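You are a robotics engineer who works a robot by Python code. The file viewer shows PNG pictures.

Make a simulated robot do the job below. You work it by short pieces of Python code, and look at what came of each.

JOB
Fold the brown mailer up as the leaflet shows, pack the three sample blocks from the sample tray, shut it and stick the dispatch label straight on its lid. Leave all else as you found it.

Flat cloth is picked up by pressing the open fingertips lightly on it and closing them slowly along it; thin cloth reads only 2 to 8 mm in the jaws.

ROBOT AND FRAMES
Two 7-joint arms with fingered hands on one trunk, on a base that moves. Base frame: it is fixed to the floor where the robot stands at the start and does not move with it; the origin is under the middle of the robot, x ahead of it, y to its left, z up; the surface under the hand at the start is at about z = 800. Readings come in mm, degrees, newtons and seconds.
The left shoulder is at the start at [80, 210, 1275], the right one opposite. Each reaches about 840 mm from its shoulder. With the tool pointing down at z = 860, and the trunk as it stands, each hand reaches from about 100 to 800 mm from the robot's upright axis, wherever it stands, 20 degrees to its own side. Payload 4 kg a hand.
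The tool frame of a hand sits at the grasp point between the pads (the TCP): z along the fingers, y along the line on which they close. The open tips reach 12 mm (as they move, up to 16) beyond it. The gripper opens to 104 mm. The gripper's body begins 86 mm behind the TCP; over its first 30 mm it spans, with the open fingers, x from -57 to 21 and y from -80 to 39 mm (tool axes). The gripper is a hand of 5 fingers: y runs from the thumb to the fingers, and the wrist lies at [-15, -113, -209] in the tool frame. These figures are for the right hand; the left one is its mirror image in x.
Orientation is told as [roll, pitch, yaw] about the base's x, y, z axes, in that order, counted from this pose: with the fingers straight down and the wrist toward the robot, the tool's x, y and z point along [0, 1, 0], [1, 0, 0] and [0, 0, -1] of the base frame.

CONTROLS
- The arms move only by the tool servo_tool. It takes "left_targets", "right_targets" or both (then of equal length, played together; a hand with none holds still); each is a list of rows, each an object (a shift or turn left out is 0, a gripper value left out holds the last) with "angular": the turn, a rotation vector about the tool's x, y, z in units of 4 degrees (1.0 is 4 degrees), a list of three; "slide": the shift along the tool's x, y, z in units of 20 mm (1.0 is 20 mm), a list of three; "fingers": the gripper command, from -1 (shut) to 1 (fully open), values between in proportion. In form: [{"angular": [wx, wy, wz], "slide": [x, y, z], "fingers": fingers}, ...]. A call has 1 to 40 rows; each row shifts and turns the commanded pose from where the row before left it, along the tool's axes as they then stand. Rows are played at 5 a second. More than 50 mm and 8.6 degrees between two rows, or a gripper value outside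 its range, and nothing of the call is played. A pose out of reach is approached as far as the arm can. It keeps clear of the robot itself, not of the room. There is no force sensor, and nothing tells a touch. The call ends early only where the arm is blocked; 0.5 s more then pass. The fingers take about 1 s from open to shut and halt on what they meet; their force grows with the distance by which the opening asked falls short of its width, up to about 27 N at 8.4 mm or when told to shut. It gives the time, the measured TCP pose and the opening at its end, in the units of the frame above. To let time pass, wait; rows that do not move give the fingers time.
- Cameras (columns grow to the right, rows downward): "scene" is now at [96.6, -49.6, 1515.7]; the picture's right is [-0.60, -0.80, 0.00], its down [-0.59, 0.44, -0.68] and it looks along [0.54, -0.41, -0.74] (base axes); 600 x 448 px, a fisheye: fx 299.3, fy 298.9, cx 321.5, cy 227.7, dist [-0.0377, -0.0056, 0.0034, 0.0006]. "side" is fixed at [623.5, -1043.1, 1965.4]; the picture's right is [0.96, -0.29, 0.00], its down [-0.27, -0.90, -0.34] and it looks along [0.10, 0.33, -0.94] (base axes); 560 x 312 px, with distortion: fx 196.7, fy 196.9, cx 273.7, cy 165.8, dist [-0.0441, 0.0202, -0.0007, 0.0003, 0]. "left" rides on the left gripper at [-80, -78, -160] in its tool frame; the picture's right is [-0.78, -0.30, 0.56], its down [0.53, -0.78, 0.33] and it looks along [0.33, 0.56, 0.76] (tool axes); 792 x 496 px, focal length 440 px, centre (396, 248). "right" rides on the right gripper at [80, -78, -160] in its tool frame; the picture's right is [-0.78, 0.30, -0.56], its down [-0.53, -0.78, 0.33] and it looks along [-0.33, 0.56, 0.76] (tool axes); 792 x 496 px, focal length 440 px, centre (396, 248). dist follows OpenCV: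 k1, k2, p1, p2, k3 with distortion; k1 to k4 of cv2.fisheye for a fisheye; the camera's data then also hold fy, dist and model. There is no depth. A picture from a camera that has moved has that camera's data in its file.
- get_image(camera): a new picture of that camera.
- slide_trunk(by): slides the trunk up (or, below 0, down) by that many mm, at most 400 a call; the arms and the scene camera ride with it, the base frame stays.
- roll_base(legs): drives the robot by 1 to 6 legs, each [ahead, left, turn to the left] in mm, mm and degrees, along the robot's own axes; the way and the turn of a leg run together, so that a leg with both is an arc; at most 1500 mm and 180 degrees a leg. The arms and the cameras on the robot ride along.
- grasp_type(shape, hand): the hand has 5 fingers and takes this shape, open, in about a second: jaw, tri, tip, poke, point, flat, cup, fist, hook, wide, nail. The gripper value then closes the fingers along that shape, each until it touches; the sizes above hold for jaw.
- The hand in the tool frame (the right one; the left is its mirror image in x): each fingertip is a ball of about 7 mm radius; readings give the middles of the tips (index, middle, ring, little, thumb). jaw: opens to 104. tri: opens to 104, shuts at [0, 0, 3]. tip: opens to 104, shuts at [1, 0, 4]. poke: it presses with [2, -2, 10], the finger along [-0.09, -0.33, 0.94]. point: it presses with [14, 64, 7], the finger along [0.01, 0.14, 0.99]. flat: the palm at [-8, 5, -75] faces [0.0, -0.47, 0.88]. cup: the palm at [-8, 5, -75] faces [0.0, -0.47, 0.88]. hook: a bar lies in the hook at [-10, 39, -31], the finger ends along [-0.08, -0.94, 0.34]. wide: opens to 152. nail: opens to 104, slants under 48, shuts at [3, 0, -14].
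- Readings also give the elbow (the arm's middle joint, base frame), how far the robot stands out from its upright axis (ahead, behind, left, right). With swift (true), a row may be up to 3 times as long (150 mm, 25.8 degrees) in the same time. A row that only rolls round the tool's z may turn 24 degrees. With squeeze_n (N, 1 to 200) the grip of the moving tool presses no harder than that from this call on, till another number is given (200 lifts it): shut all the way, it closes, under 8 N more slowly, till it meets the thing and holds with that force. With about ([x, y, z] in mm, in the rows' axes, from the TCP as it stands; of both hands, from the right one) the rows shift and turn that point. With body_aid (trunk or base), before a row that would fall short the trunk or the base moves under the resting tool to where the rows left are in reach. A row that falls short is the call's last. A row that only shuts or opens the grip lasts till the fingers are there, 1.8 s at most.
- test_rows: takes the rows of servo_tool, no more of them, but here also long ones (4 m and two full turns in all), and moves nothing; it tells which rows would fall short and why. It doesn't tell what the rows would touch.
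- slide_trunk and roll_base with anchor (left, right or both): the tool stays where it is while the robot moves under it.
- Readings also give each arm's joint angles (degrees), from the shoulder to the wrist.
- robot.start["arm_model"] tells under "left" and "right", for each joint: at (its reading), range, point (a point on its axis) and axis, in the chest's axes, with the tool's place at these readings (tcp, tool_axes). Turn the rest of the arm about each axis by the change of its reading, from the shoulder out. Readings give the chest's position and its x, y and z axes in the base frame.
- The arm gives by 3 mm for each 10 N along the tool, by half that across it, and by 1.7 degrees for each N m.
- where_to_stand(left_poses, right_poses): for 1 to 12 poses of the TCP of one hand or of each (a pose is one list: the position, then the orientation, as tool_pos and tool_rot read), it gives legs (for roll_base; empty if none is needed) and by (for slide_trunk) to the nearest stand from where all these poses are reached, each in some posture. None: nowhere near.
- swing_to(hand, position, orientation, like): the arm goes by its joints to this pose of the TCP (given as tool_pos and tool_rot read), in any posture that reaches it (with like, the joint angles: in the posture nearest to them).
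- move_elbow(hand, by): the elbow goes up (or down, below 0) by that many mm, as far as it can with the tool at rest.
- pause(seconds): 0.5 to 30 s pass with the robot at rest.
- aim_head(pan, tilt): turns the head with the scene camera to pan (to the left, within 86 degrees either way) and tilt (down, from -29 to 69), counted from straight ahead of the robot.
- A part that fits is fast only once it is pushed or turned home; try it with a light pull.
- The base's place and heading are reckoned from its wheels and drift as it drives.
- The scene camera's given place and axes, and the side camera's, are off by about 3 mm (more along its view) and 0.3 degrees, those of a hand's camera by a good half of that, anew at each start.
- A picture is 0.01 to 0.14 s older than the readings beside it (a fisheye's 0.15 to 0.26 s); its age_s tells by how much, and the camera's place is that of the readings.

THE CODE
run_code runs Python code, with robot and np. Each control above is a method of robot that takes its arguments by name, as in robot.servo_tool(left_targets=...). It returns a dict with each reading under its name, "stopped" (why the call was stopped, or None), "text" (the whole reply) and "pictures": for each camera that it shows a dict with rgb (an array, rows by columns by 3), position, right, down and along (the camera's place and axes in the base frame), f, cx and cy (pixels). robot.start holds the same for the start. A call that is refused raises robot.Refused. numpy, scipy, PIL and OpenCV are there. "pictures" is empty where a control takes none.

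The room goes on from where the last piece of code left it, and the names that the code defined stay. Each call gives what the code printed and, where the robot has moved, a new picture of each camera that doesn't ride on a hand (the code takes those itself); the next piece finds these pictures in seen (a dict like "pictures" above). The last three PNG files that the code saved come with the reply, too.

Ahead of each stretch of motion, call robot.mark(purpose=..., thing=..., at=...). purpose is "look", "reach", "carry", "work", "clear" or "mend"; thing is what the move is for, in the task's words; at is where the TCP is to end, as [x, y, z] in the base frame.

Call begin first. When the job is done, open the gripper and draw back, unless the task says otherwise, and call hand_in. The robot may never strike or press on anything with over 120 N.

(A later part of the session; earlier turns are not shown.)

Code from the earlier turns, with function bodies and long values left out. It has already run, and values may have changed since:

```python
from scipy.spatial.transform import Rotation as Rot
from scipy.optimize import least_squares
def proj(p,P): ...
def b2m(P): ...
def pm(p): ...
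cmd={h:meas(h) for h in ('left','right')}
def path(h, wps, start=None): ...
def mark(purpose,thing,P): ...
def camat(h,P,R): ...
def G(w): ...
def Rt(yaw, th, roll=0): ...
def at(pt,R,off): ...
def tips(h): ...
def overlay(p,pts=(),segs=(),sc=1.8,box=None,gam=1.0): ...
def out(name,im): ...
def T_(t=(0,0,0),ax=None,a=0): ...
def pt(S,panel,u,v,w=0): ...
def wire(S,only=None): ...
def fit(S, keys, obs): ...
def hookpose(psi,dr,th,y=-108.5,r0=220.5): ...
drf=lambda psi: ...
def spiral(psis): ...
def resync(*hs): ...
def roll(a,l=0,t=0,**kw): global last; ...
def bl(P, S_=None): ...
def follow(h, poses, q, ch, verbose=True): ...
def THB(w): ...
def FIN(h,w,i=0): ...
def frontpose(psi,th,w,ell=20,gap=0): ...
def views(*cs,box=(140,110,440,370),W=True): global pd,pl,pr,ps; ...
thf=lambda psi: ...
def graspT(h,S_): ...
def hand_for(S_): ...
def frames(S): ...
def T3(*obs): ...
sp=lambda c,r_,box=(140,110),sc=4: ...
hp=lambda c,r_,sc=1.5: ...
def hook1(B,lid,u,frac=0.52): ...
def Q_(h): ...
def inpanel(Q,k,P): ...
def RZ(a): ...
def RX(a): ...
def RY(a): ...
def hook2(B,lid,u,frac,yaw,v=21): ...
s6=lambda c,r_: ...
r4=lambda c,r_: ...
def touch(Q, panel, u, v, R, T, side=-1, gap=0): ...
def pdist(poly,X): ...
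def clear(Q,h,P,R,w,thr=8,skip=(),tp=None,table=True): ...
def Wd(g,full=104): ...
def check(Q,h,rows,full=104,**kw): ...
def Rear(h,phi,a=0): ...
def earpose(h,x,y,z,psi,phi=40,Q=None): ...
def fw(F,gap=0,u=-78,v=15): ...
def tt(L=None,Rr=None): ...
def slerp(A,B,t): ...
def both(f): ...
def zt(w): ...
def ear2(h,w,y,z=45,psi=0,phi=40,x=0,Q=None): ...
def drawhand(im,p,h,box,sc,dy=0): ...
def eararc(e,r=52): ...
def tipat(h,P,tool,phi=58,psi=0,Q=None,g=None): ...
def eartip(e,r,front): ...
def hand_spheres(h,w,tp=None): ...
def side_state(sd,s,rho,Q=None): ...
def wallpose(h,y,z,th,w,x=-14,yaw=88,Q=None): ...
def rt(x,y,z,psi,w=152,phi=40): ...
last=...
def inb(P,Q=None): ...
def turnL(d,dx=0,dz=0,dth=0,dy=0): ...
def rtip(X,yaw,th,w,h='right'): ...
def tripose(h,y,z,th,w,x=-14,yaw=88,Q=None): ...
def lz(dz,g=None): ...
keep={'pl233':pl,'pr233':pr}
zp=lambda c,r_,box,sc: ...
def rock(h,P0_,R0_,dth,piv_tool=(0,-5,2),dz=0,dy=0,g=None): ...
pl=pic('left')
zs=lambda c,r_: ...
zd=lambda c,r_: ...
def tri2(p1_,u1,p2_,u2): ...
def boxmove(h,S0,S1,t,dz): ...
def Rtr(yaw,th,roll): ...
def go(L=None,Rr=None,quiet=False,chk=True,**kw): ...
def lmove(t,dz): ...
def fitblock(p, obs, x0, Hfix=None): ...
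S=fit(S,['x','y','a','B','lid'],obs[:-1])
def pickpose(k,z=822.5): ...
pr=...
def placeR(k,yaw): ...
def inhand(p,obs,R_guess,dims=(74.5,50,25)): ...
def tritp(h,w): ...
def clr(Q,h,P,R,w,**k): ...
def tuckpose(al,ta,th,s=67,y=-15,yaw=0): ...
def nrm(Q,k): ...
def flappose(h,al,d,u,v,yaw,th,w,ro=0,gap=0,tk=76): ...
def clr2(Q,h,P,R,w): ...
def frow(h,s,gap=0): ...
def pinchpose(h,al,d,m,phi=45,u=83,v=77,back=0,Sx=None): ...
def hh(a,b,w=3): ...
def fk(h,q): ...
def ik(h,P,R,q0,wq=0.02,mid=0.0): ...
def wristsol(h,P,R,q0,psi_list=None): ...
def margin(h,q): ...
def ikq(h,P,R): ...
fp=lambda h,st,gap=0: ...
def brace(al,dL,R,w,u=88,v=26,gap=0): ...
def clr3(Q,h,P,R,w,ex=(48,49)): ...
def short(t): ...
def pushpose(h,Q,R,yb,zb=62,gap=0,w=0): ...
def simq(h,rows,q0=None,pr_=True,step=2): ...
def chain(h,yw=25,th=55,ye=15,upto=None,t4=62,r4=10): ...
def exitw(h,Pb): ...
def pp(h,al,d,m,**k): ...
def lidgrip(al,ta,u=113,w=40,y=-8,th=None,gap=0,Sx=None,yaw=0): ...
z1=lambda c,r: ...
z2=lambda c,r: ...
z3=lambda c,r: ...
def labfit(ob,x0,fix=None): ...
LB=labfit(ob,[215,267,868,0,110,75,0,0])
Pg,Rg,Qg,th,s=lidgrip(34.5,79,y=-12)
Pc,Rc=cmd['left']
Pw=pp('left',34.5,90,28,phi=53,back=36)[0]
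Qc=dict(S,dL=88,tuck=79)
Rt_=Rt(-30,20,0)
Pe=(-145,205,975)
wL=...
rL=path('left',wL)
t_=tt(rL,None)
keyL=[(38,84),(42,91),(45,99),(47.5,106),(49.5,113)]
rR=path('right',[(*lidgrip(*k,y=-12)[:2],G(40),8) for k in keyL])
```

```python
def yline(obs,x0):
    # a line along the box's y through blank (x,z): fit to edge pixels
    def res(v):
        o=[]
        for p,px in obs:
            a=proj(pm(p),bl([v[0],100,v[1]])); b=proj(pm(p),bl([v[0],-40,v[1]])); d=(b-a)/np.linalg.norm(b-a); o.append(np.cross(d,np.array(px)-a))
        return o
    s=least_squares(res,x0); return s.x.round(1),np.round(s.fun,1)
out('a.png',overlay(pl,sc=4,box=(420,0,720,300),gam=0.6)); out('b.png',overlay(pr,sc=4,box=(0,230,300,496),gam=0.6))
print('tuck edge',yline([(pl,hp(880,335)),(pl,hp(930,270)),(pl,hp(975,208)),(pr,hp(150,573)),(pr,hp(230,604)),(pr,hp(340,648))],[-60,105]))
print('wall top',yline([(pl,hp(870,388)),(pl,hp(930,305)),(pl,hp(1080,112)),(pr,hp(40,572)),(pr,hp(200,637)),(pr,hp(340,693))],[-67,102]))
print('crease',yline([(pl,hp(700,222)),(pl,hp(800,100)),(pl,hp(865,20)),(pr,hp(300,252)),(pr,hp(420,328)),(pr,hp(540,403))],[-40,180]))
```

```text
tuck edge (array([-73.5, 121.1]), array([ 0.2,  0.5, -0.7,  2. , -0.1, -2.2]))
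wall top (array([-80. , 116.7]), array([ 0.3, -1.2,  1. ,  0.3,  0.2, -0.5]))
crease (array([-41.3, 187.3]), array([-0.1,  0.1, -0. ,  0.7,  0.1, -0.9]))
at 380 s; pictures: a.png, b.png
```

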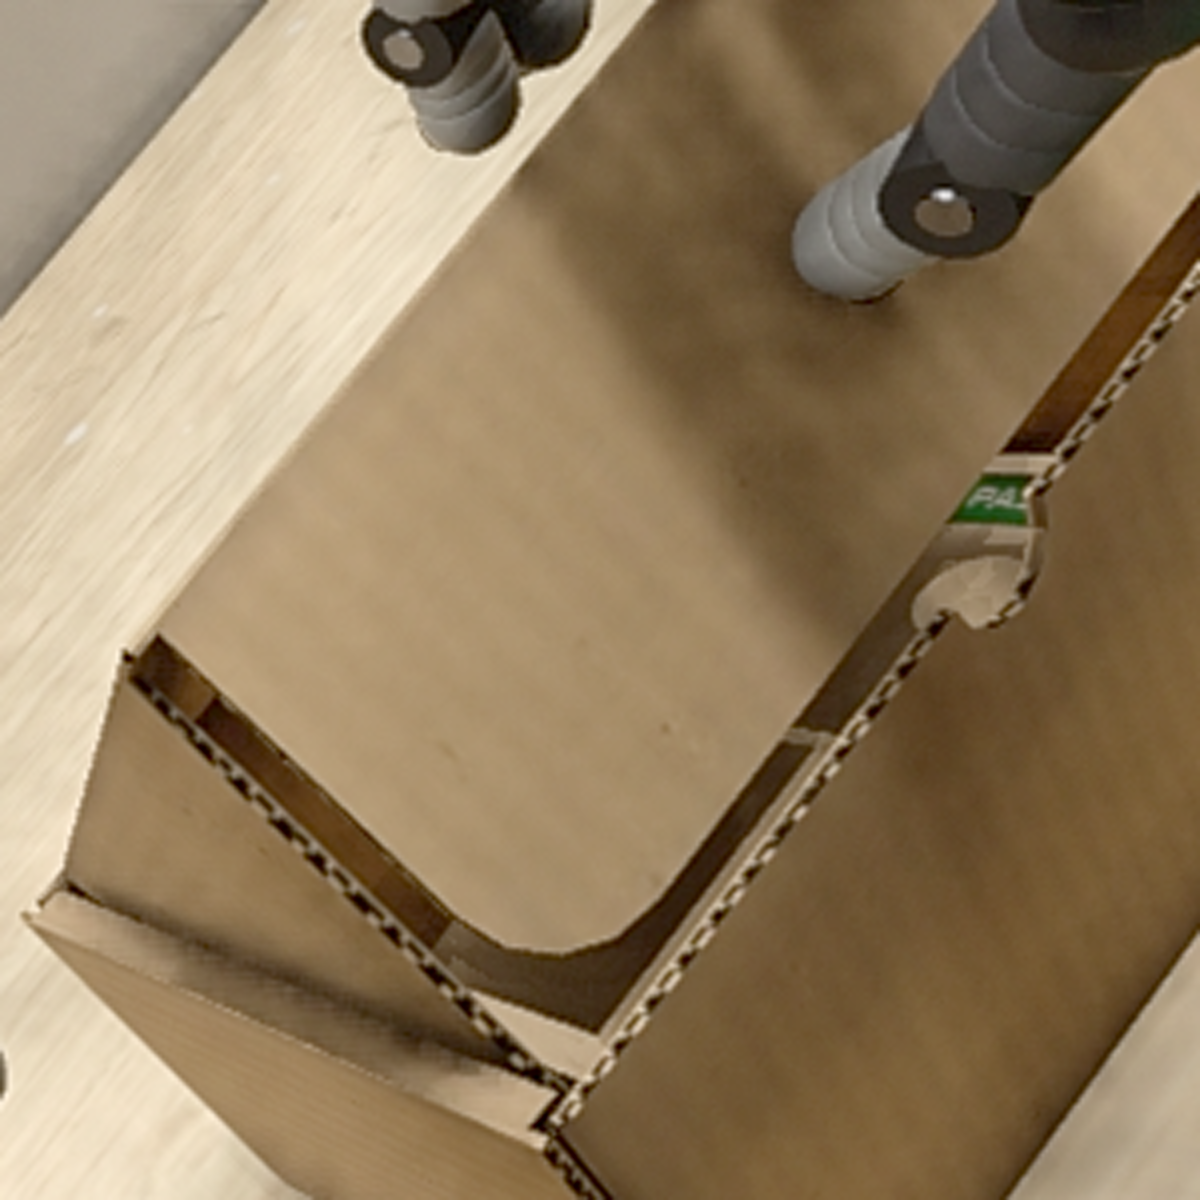

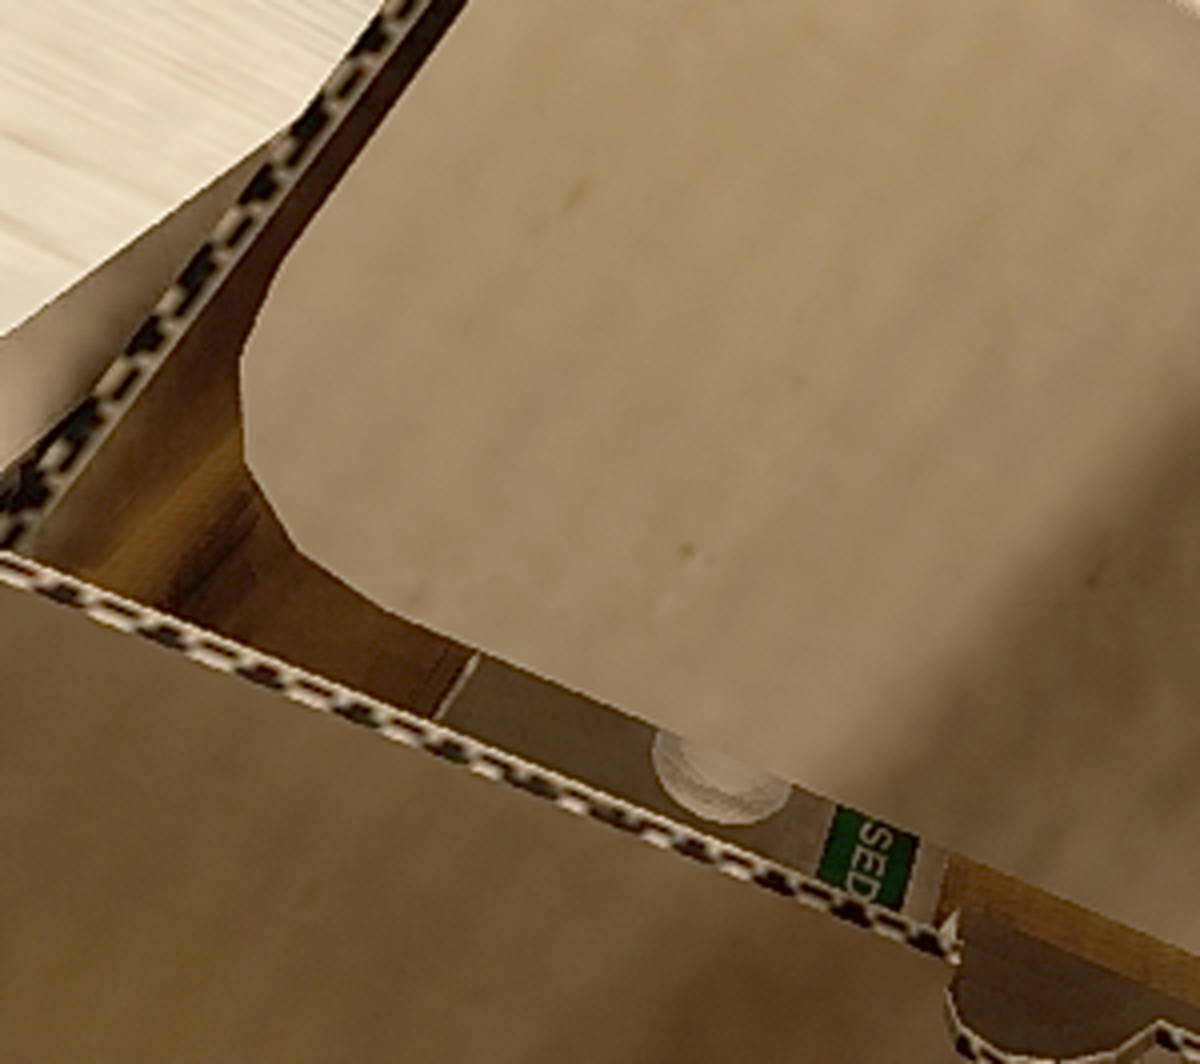

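```python
zr=lambda c,r: zp(c,r,(0,230,300,496),4); zl=lambda c,r: zp(c,r,(420,0,720,300),4)
for a,b in (((385,608),(668,893)),((298,550),(620,940)),((245,460),(560,955)),((240,358),(500,945)),((950,945),(948,620))):
    X,e=T3((pr,zr(*a)),(pl,zl(*b))); print(inb(X).round(1),e)
X,e=T3((pr,hp(238,219)),(pl,zl(125,655))); print('lid corner',inb(X).round(1),e)
print([inb(t).round(1) for t in tips('right')[[0,1,4]]])
print(inb(pt(S,'tuck',79.5,0)),inb(pt(S,'tuck',0,0)))
```

```text
[[-71.6  72.8 118.4]] [0.3, 0.3]
[[-68.7  80.7 117.3]] [0.0, 0.0]
[[-66.1  87.6 121.3]] [0.4, 0.4]
[[-63.1  92.1 127.6]] [0.8, 0.8]
[[-76.5  19.1 113.4]] [0.1, 0.1]
lid corner [[-40.2  98.1 186.7]] [1.3, 1.3]
[array([[-13.8,  -2.7, 184.9]]), array([[-13.8, -19. , 185.5]]), array([[-55. , -10.9, 148.4]])]
[[-5.46755701e+01  3.55271368e-15  1.13564574e+02]] [[-29.4498499    0.         188.95630505]]
at 380 s; pictures: none, as the robot has not moved
```

```python
ks=[(52,116),(56,117),(61,113)]
rR=path('right',[(*lidgrip(*k,y=-12)[:2],G(40),6) for k in ks]); print(len(rR),[inb(r[0]+r[1]@[0,-28.5,3.3]).round(1) for r in rR])
ok=go(None,rR)
S.update(lid=62,tuck=108)
views('right','left')
```

```text
5 [array([[-52.9, -12. , 138.9]]), array([[-53.7, -12. , 134.3]]), array([[-54.4, -12. , 129.8]]), array([[-57. , -12. , 125.5]]), array([[-59.5, -12. , 121.2]])]
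left pos [-144.6  204.5  974.3] rpy [ -0.1 -19.7 -30.2] err [ 0.4 -0.5 -0.7] [ 0.1  0.3 -0.2] w 39.1 tri q [-81 -66  66 126  53 -29   5]
right pos [-119.1   16.9  949.5] rpy [  0.3 -53.3  -0.1] err [-2.   1.   1.4] [0.2 0.2 0.4] w 39.7 tri q [-32  -9 -25  98 -94 -58  90]
at 381 s; pictures: scene, side, a.png, b.png
```

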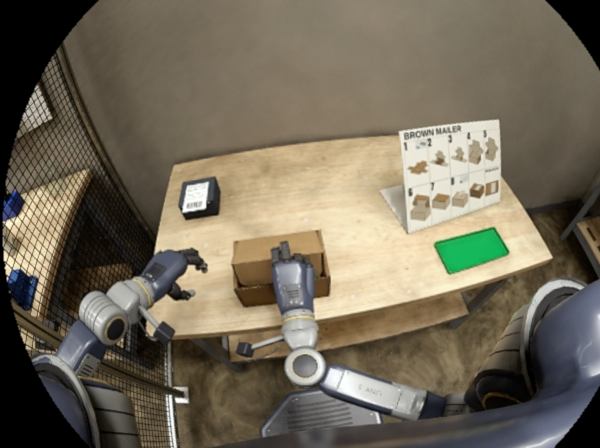

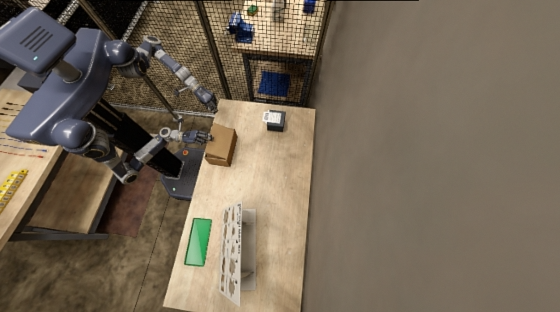

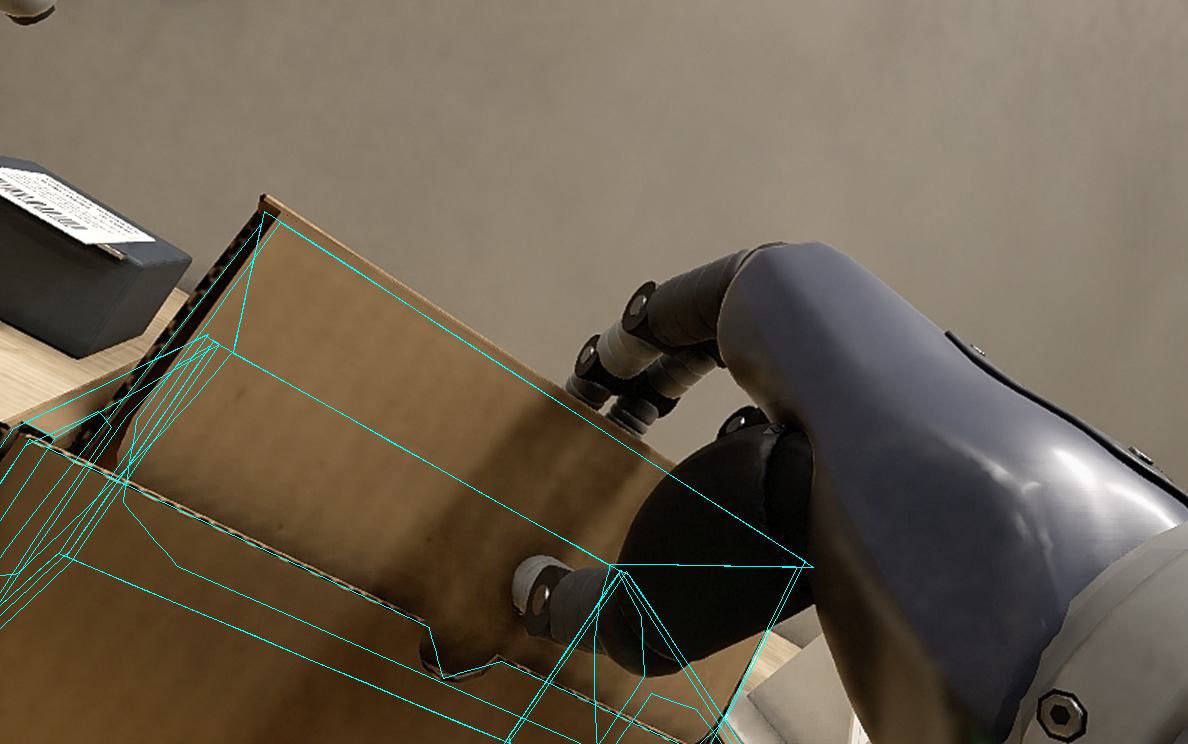

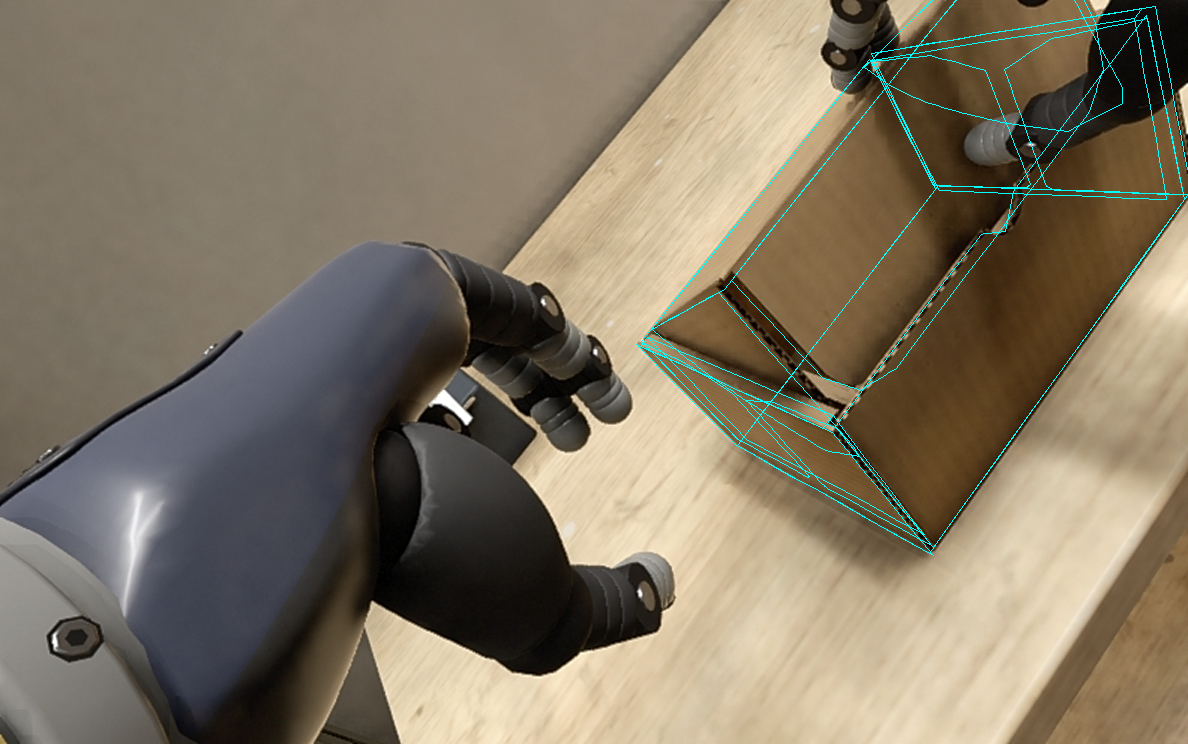

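```python
ks=[(62,108,44),(65,106,36),(70,104,28),(77,99,22),(84,95,18),(89,91,15),(91.5,89,15)]
wR=[(*lidgrip(al,ta,y=-12,th=th)[:2],G(40),8) for al,ta,th in ks]
for (al,ta,th),w_ in zip(ks,wR): print(al,inb(w_[0]+w_[1]@[0,-28.5,3.3]).round(),clr(dict(S,lid=al,tuck=ta,F=86),'right',w_[0],w_[1],40,thr=12,skip=('lid',)))
mark('work','lid, pressed shut',wR[-1][0])
ok=go(None,path('right',wR))
S.update(lid=91,tuck=89)
views('right','left','scene')
```

```text
62 [[-68. -12. 126.]] {'tuck': ('thumb', 6)}
65 [[-76. -12. 127.]] {'tuck': ('index', 11)}
70 [[-84. -12. 125.]] {'tuck': ('index', 11)}
77 [[-92. -12. 117.]] {'tuck': ('index', 11)}
84 [[-97. -12. 108.]] {'tuck': ('index', 11)}
89 [[-99. -12. 101.]] {'tuck': ('index', 11)}
91.5 [[-100.  -12.   96.]] {'tuck': ('index', 11)}
left pos [-144.4  204.6  974.1] rpy [ -0.1 -19.7 -30.2] err [ 0.6 -0.4 -0.9] [ 0.1  0.3 -0.2] w 39.1 tri q [-81 -66  66 126  53 -29   5]
right pos [-143.7   15.5  908. ] rpy [  0.  -15.1  -0.2] err [ 1.1 -0.5 -0.5] [-0.  -0.1  0. ] w 37.6 tri q [-28   2 -26 109 -40 -78  51]
at 384 s; pictures: scene, side, a.png, b.png, c.png
```

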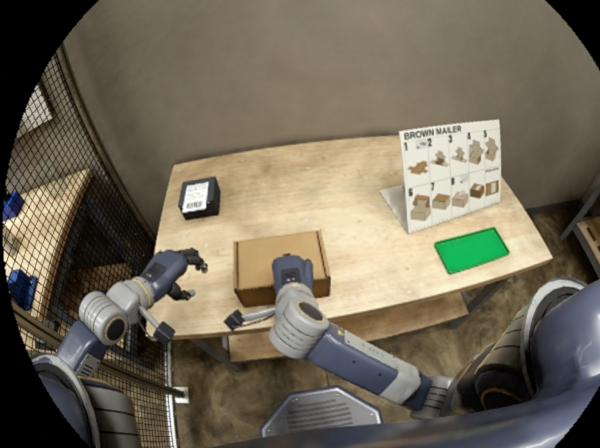

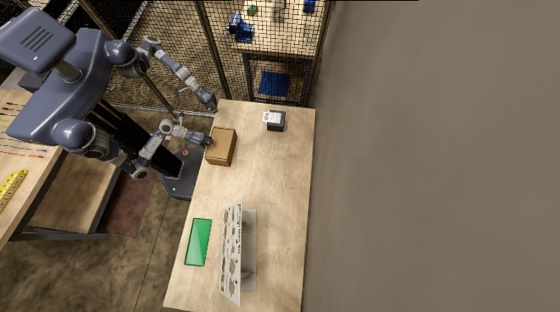

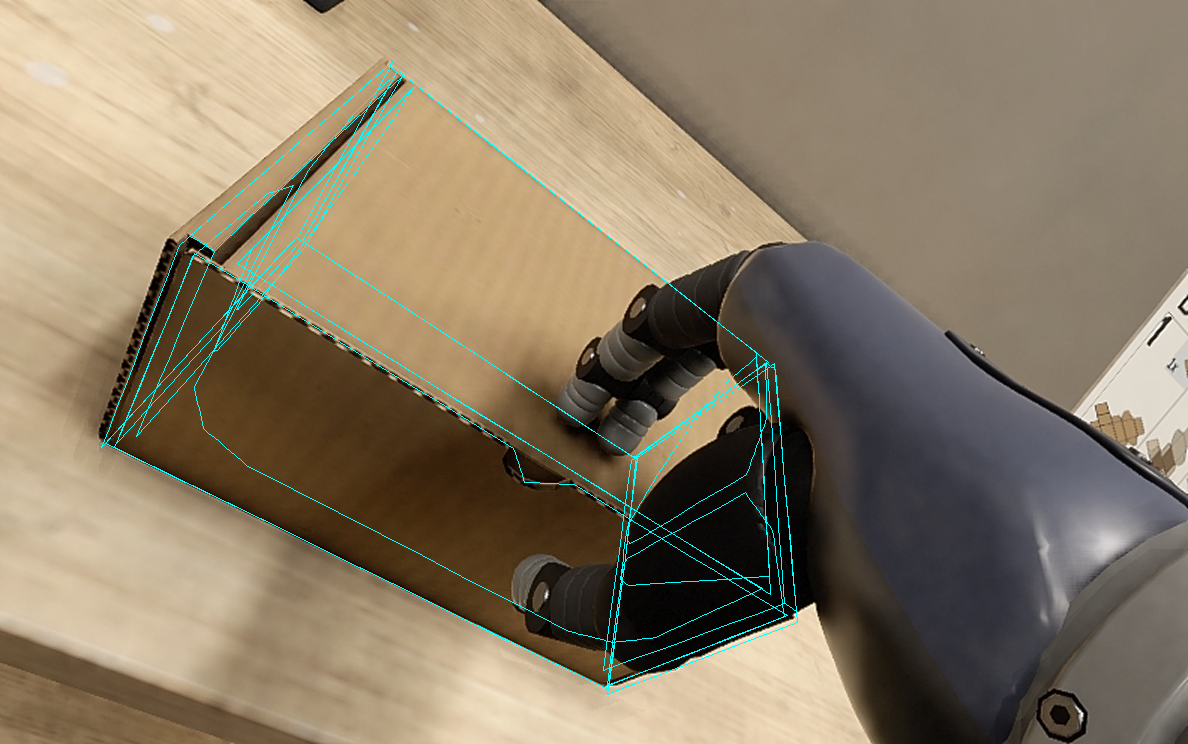

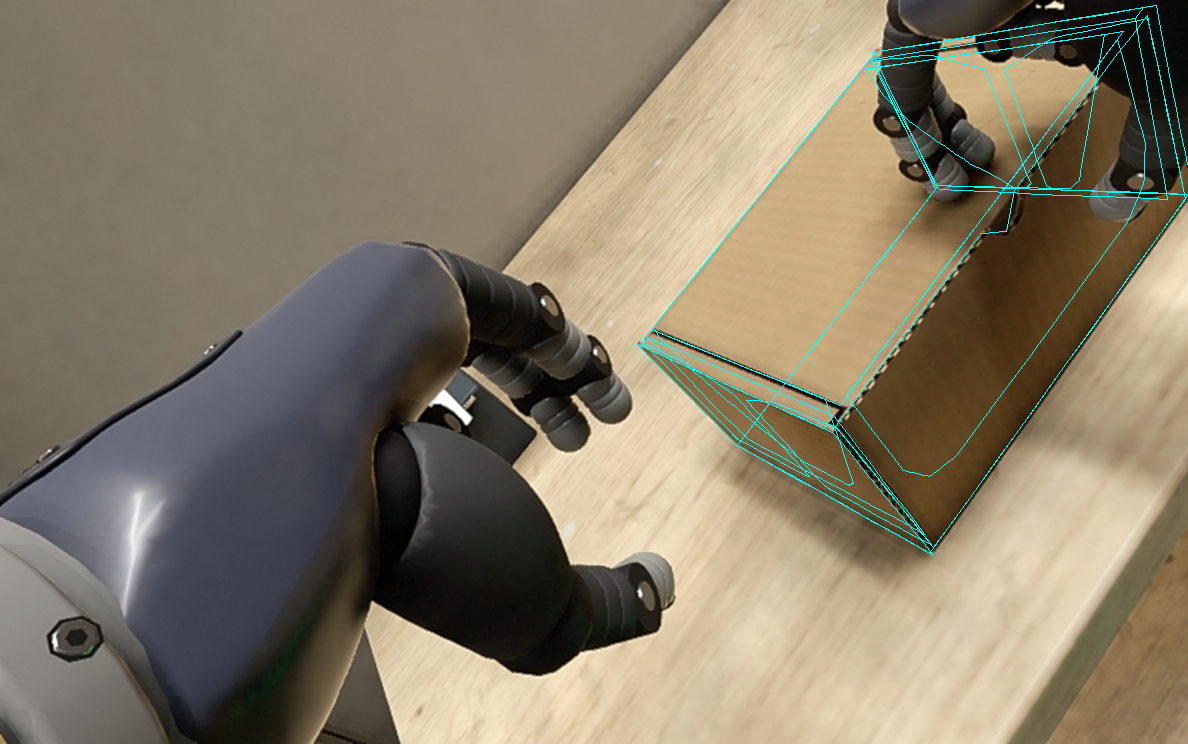

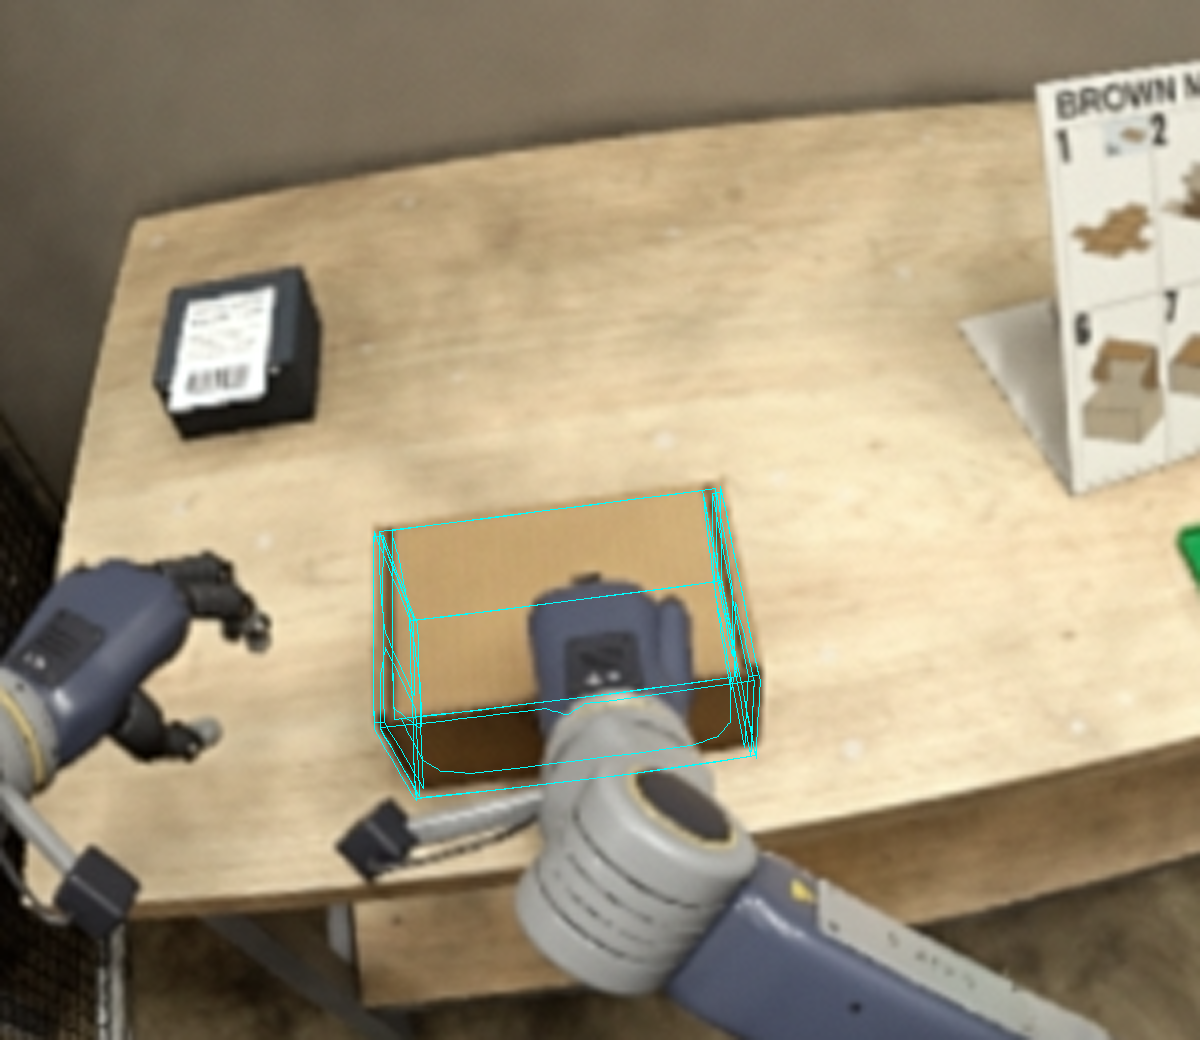

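```python
keep['pl384']=pl; keep['pr384']=pr
TH=62; Rlab=Rt(0.3,TH,0); Plab=at([152+14,272.8,876.3],Rlab,[0,0,3.5]); print(Plab)
wL=[((-30,265,965),Rt(-14,36,0),G(34),45),((85,275,905),Rt(-2,56,0),G(30),40),(Plab+[-42,0,2],Rlab,G(30),25)]
rL=path('left',wL); rL2=path('left',wL+[(Plab,Rlab,G(30),15)])
Rw=Rt(60,8,0); Pw=np.array([-55,-75,985.])
wR=[(cmd['right'][0]+[0,0,14],cmd['right'][1],G(40),8),(cmd['right'][0]+[8,-12,42],Rt(10,14,0),G(40),20),(Pw,Rw,G(40),30)]
rR=path('right',wR)
print(len(rL),tt(rL2,None),len(rR),tt(None,rR))
print([(P.round(),c) for P,R,g in rL2 for c in [clr(S,'left',P,R,Wd(g),thr=25)] if c])
print([(P.round(),c) for P,R,g in rR for c in [clr(S,'right',P,R,Wd(g),thr=12)] if c])
simq('left',rL2,step=3);
```

```text
[162.90972579 272.78381921 877.94315047]
9 left hand would fall short: row 7, 8, 9, 10, 11, 12 (row 7: joint 1 at its end (1 is at the shoulder); short by 9.0 mm and 1.0 degrees; another posture of the arm reaches the last pose; with body_aid the robot looks for a place from which the rows are in reach) 11 every row is in reach
[]
[(array([-145.,   16.,  916.]), {'lid': ('index', 6)})]
   0 [-107.  225.  972.] [-78. -56.  69. 120.  51. -29.  -1.] 0.0 [-542.  455. 1091.]
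   3 [ -1. 268. 950.] [-84. -36.  77. 100.  38. -13.  -4.] 0.0 [-510.  388. 1013.]
   6 [ 85. 275. 905.] [-107.  -28.   90.   73.   49.   18.  -19.] 8.3 [-449.  354.  989.]
   9 [135. 273. 879.] [-107.  -27.   90.   70.   43.   22.  -14.] 65.2 [-450.  350.  987.]
at 384 s; pictures: scene, side
```

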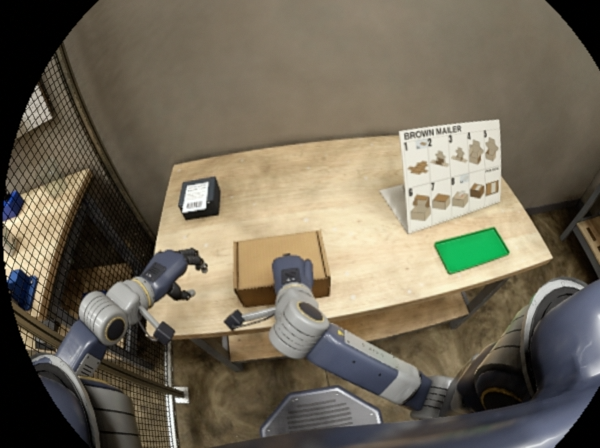

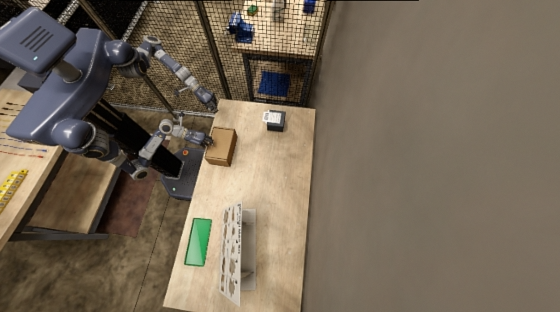

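```python
res=[]
for P1,R1 in [((-100,240,980),Rt(0,20,0)),((-100,260,960),Rt(10,30,0)),((-80,230,1000),Rt(10,20,0)),((-120,280,950),Rt(0,45,0)),((-60,240,990),Rt(0,25,0)),((-100,260,930),Rt(0,55,0)),((-80,270,1000),Rt(0,50,0)),((-130,270,1000),Rt(10,55,0))]:
    wL=[(P1,R1,G(34),40),((70,275,915),Rt(0,54,0),G(30),40),(Plab+[-42,0,2],Rlab,G(30),25),(Plab,Rlab,G(30),15)]
    r=path('left',wL); print(P1,len(r),short(tt(r,None)))
print(last['left_elbow'],b2m(last['left_elbow']).round())
```

```text
(-100, 240, 980) 15 would fall short: row 10, 11, 12, 13, 14, 15 (row 10: joint 1 at its end (1 is at the shoulder); short by 18.0
(-100, 260, 960) 17 would fall short: row 12, 13, 14, 15, 16, 17 (row 12: joint 1 at its end (1 is at the shoulder); short by 18.0
(-80, 230, 1000) 16 would fall short: row 10, 11, 12, 13, 14, 15, 16 (row 10: joint 1 at its end (1 is at the shoulder); short by 
(-120, 280, 950) 16 every row is in reach
(-60, 240, 990) 14 would fall short: row 9, 10, 11, 12, 13, 14 (row 9: joint 1 at its end (1 is at the shoulder); short by 18.0 m
(-100, 260, 930) 17 every row is in reach
(-80, 270, 1000) 17 would fall short: row 12, 13, 14, 15, 16, 17 (row 12: joint 1 at its end (1 is at the shoulder); short by 16.0
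(-130, 270, 1000) 19 every row is in reach
[229.7, 175.3, 1142.9] [-534.  485. 1143.]
at 384 s; pictures: scene, side
```

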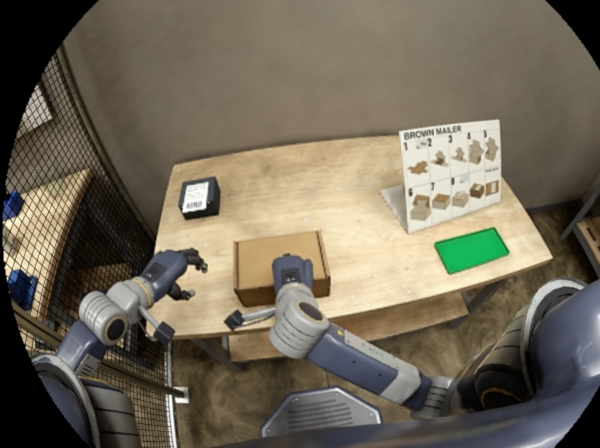

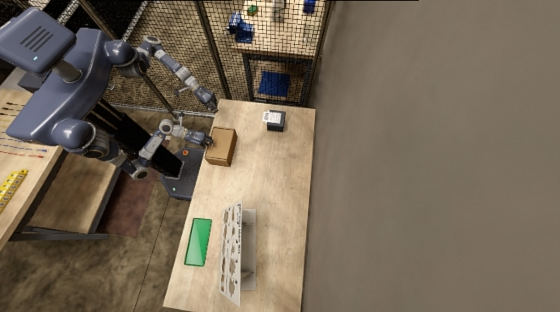

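```python
import cv2
from PIL import Image
A0=np.array([19,-351,816.]); U=np.array([88,-757,816.])-A0; V=np.array([164,-323,1071.])-A0
def rect(p,u0,u1,v0,v1,n=900):
    m=int(n*(v1-v0)*np.linalg.norm(V)/((u1-u0)*np.linalg.norm(U)))
    c=np.float32([proj(pm(p),A0+U*u+V*v) for u,v in((u0,v1),(u1,v1),(u1,v0),(u0,v0))])
    H=cv2.getPerspectiveTransform(c,np.float32([[0,0],[n,0],[n,m],[0,m]])); return cv2.warpPerspective(p['rgb'],H,(n,m),flags=cv2.INTER_CUBIC)
ims=[rect(keep[k],0.35,1.03,-0.03,0.5) for k in ('pr300','pr285','b2grip','pr268')]
Image.fromarray(np.vstack([np.hstack(ims[:2]),np.hstack(ims[2:])])).save('a.png')
```

```text
at 384 s; pictures: a.png
```

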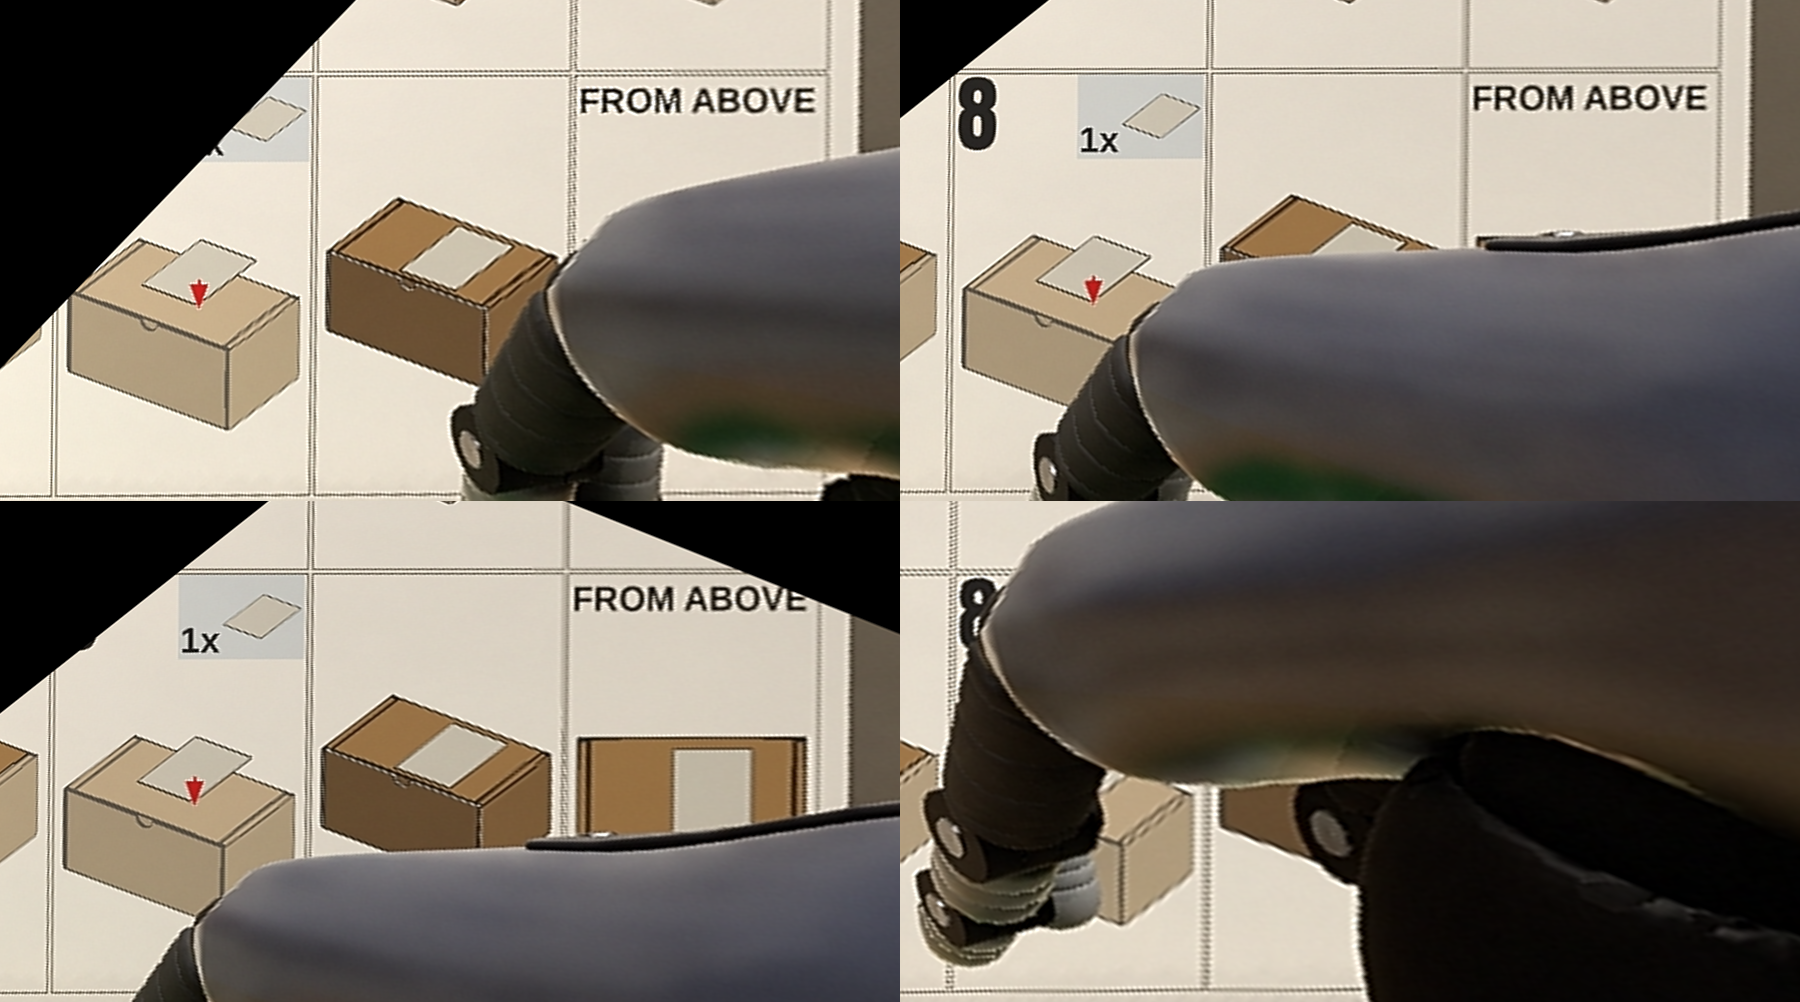

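```python
wL=[((-100,260,935),Rt(0,54,0),G(34),40),((70,275,912),Rt(0,56,0),G(30),40),(Plab+[-42,0,2],Rlab,G(30),25)]
rL=path('left',wL); rL2=path('left',wL+[(Plab,Rlab,G(30),15)])
Rpl=Rt(-0.2,62,0); Ppl=at(bl([-41.5,-19.5,104+17]),Rpl,[0,0,3.5])
rL3=rL2+path('left',[(Plab+[-15,0,25],Rlab,-1,40),((20,235,975),Rlab,-1,50),((-100,80,985),Rpl,-1,50),(Ppl+[0,0,45],Rpl,-1,50),(Ppl,Rpl,-1,50),(Ppl+[-50,0,10],Rpl,G(20),50)],start=rL2[-1])
t_=tt(rL3,None); print(len(rL3),t_)
print([(P.round(),c) for P,R,g in rL2 for c in [clr(S,'left',P,R,Wd(g),thr=25)] if c])
if 'every' in t_:
    mark('reach','dispatch label',Plab)
    ok=go(rL,rR)
views('right','left','scene')
```

```text
31 every row is in reach
[]
left pos [121.1 271.9 877.5] rpy [  0.3 -61.6  -0.3] err [ 0.1 -0.9 -2.4] [ 0.1  0.4 -0.3] w 29.8 tri q [-22  24  60  53 -66  41  39]
right pos [-54.8 -74.3 984.8] rpy [ 0.2 -8.4 60. ] err [ 0.2  0.7 -0.2] [ 0.4 -0.   0. ] w 38.1 tri q [  3  28  -4  99  40 -97 -43]
at 390 s; pictures: scene, side, a.png, b.png, c.png
```

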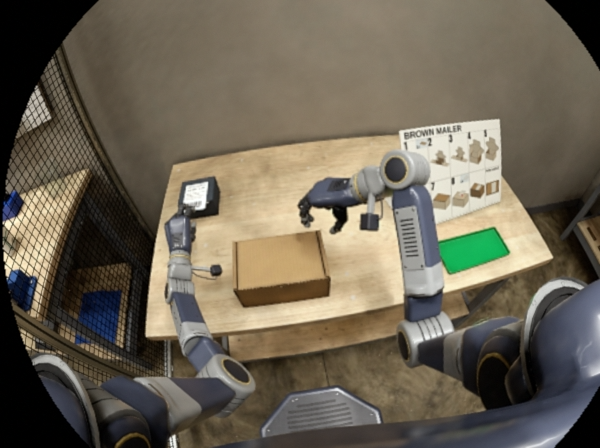

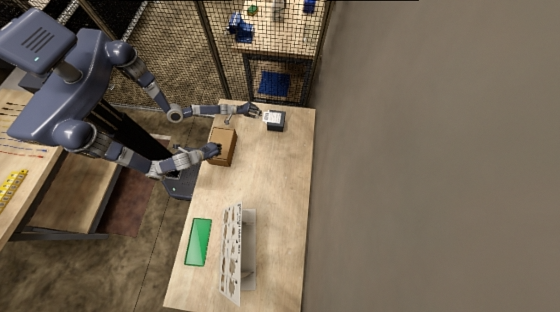

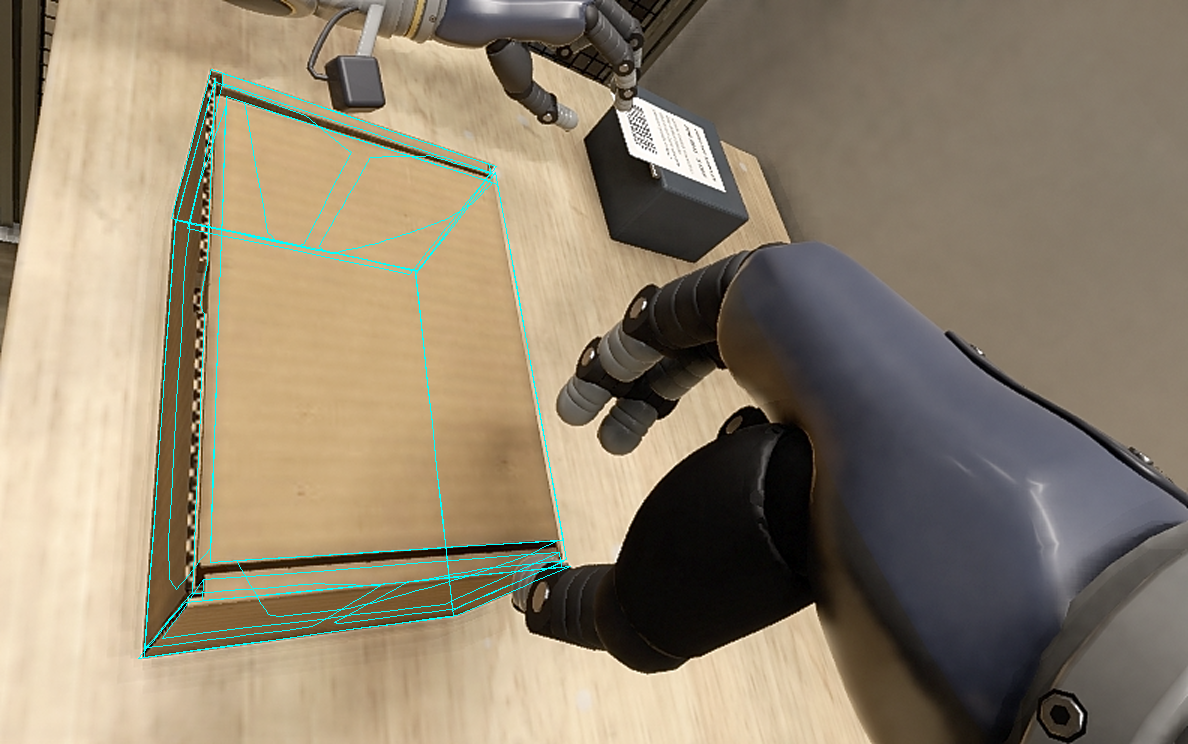

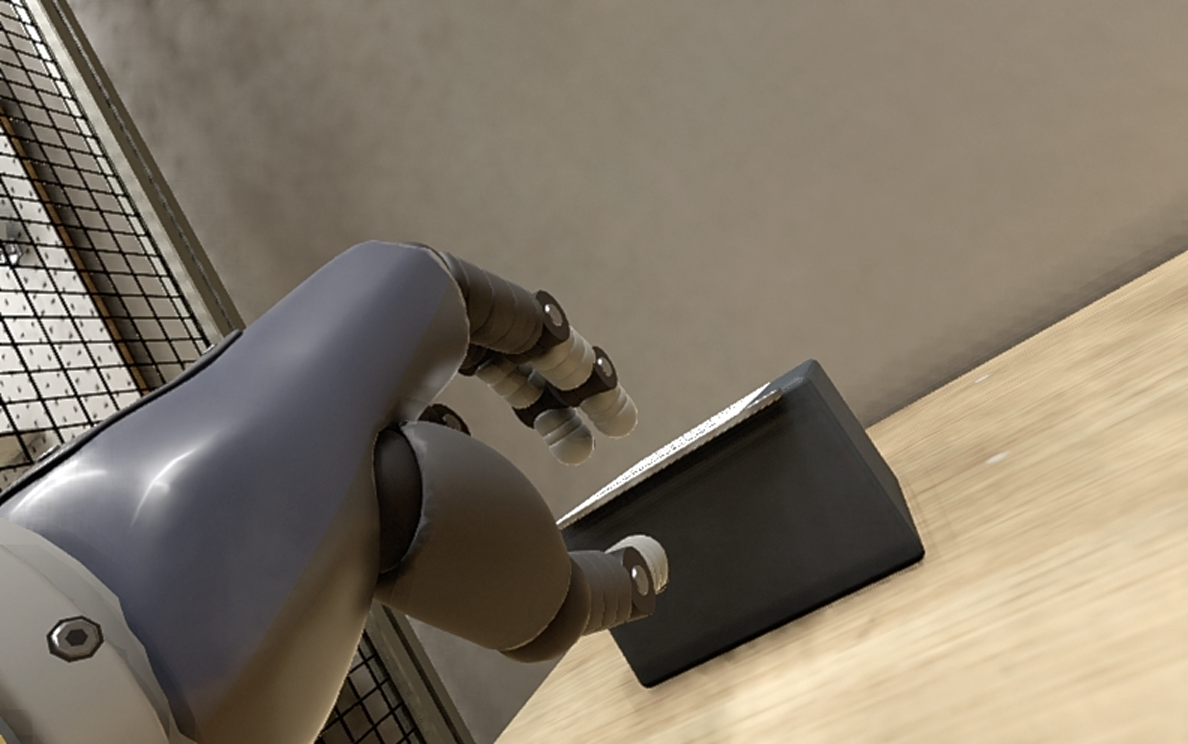

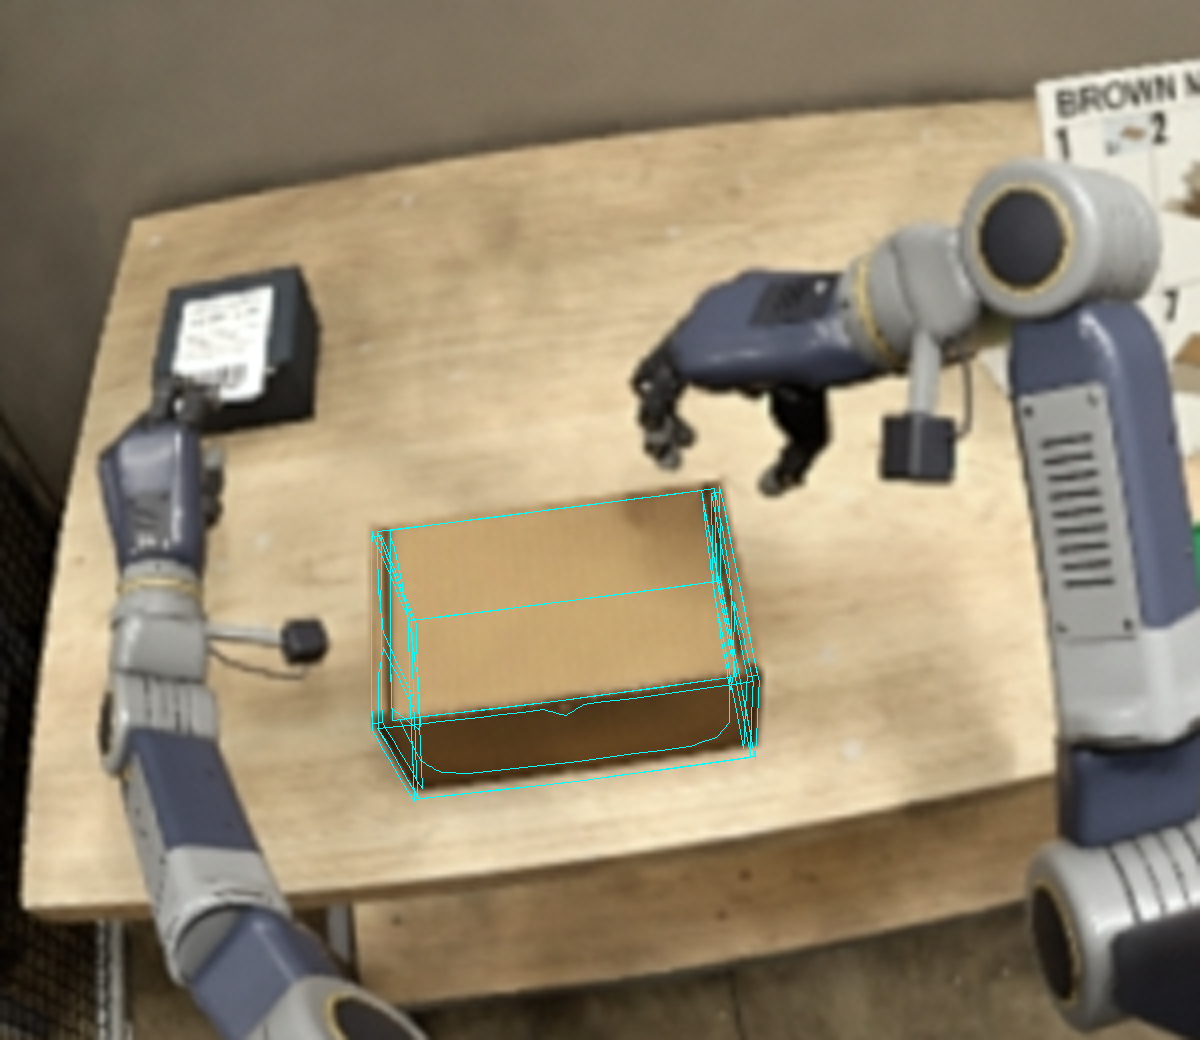

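```python
keep['pr390']=pr; keep['pl390']=pl
def labsegs(v):
    R=RZ(v[3])@Rot.from_euler('y',v[6],degrees=True).as_matrix()@Rot.from_euler('x',v[7],degrees=True).as_matrix()
    q=[v[:3]+R@[a*v[4]/2,b*v[5]/2,0] for a,b in((-1,-1),(1,-1),(1,1),(-1,1))]; return [(q[i],q[(i+1)%4]) for i in range(4)]
out('a.png',overlay(pl,segs=labsegs(LB),sc=6,box=(360,220,560,400),gam=0.8)); out('b.png',overlay(pr,segs=labsegs(LB),pts=list(tips('left')[[0,1,4]]),sc=7,box=(350,30,510,150),gam=0.8))
out('c.png',overlay(pr,sc=3,box=(80,30,400,450),gam=0.7))
print(pm(pl)['position'] if isinstance(pm(pl),dict) else '',tips('left')[[0,1,4]].round(1))
```

```text
[-56.76726858 191.59036294 884.8       ] [[136.1 262.9 895.5]
 [134.7 281.4 895.3]
 [112.5 271.7 856.2]]
at 390 s; pictures: a.png, b.png, c.png
```

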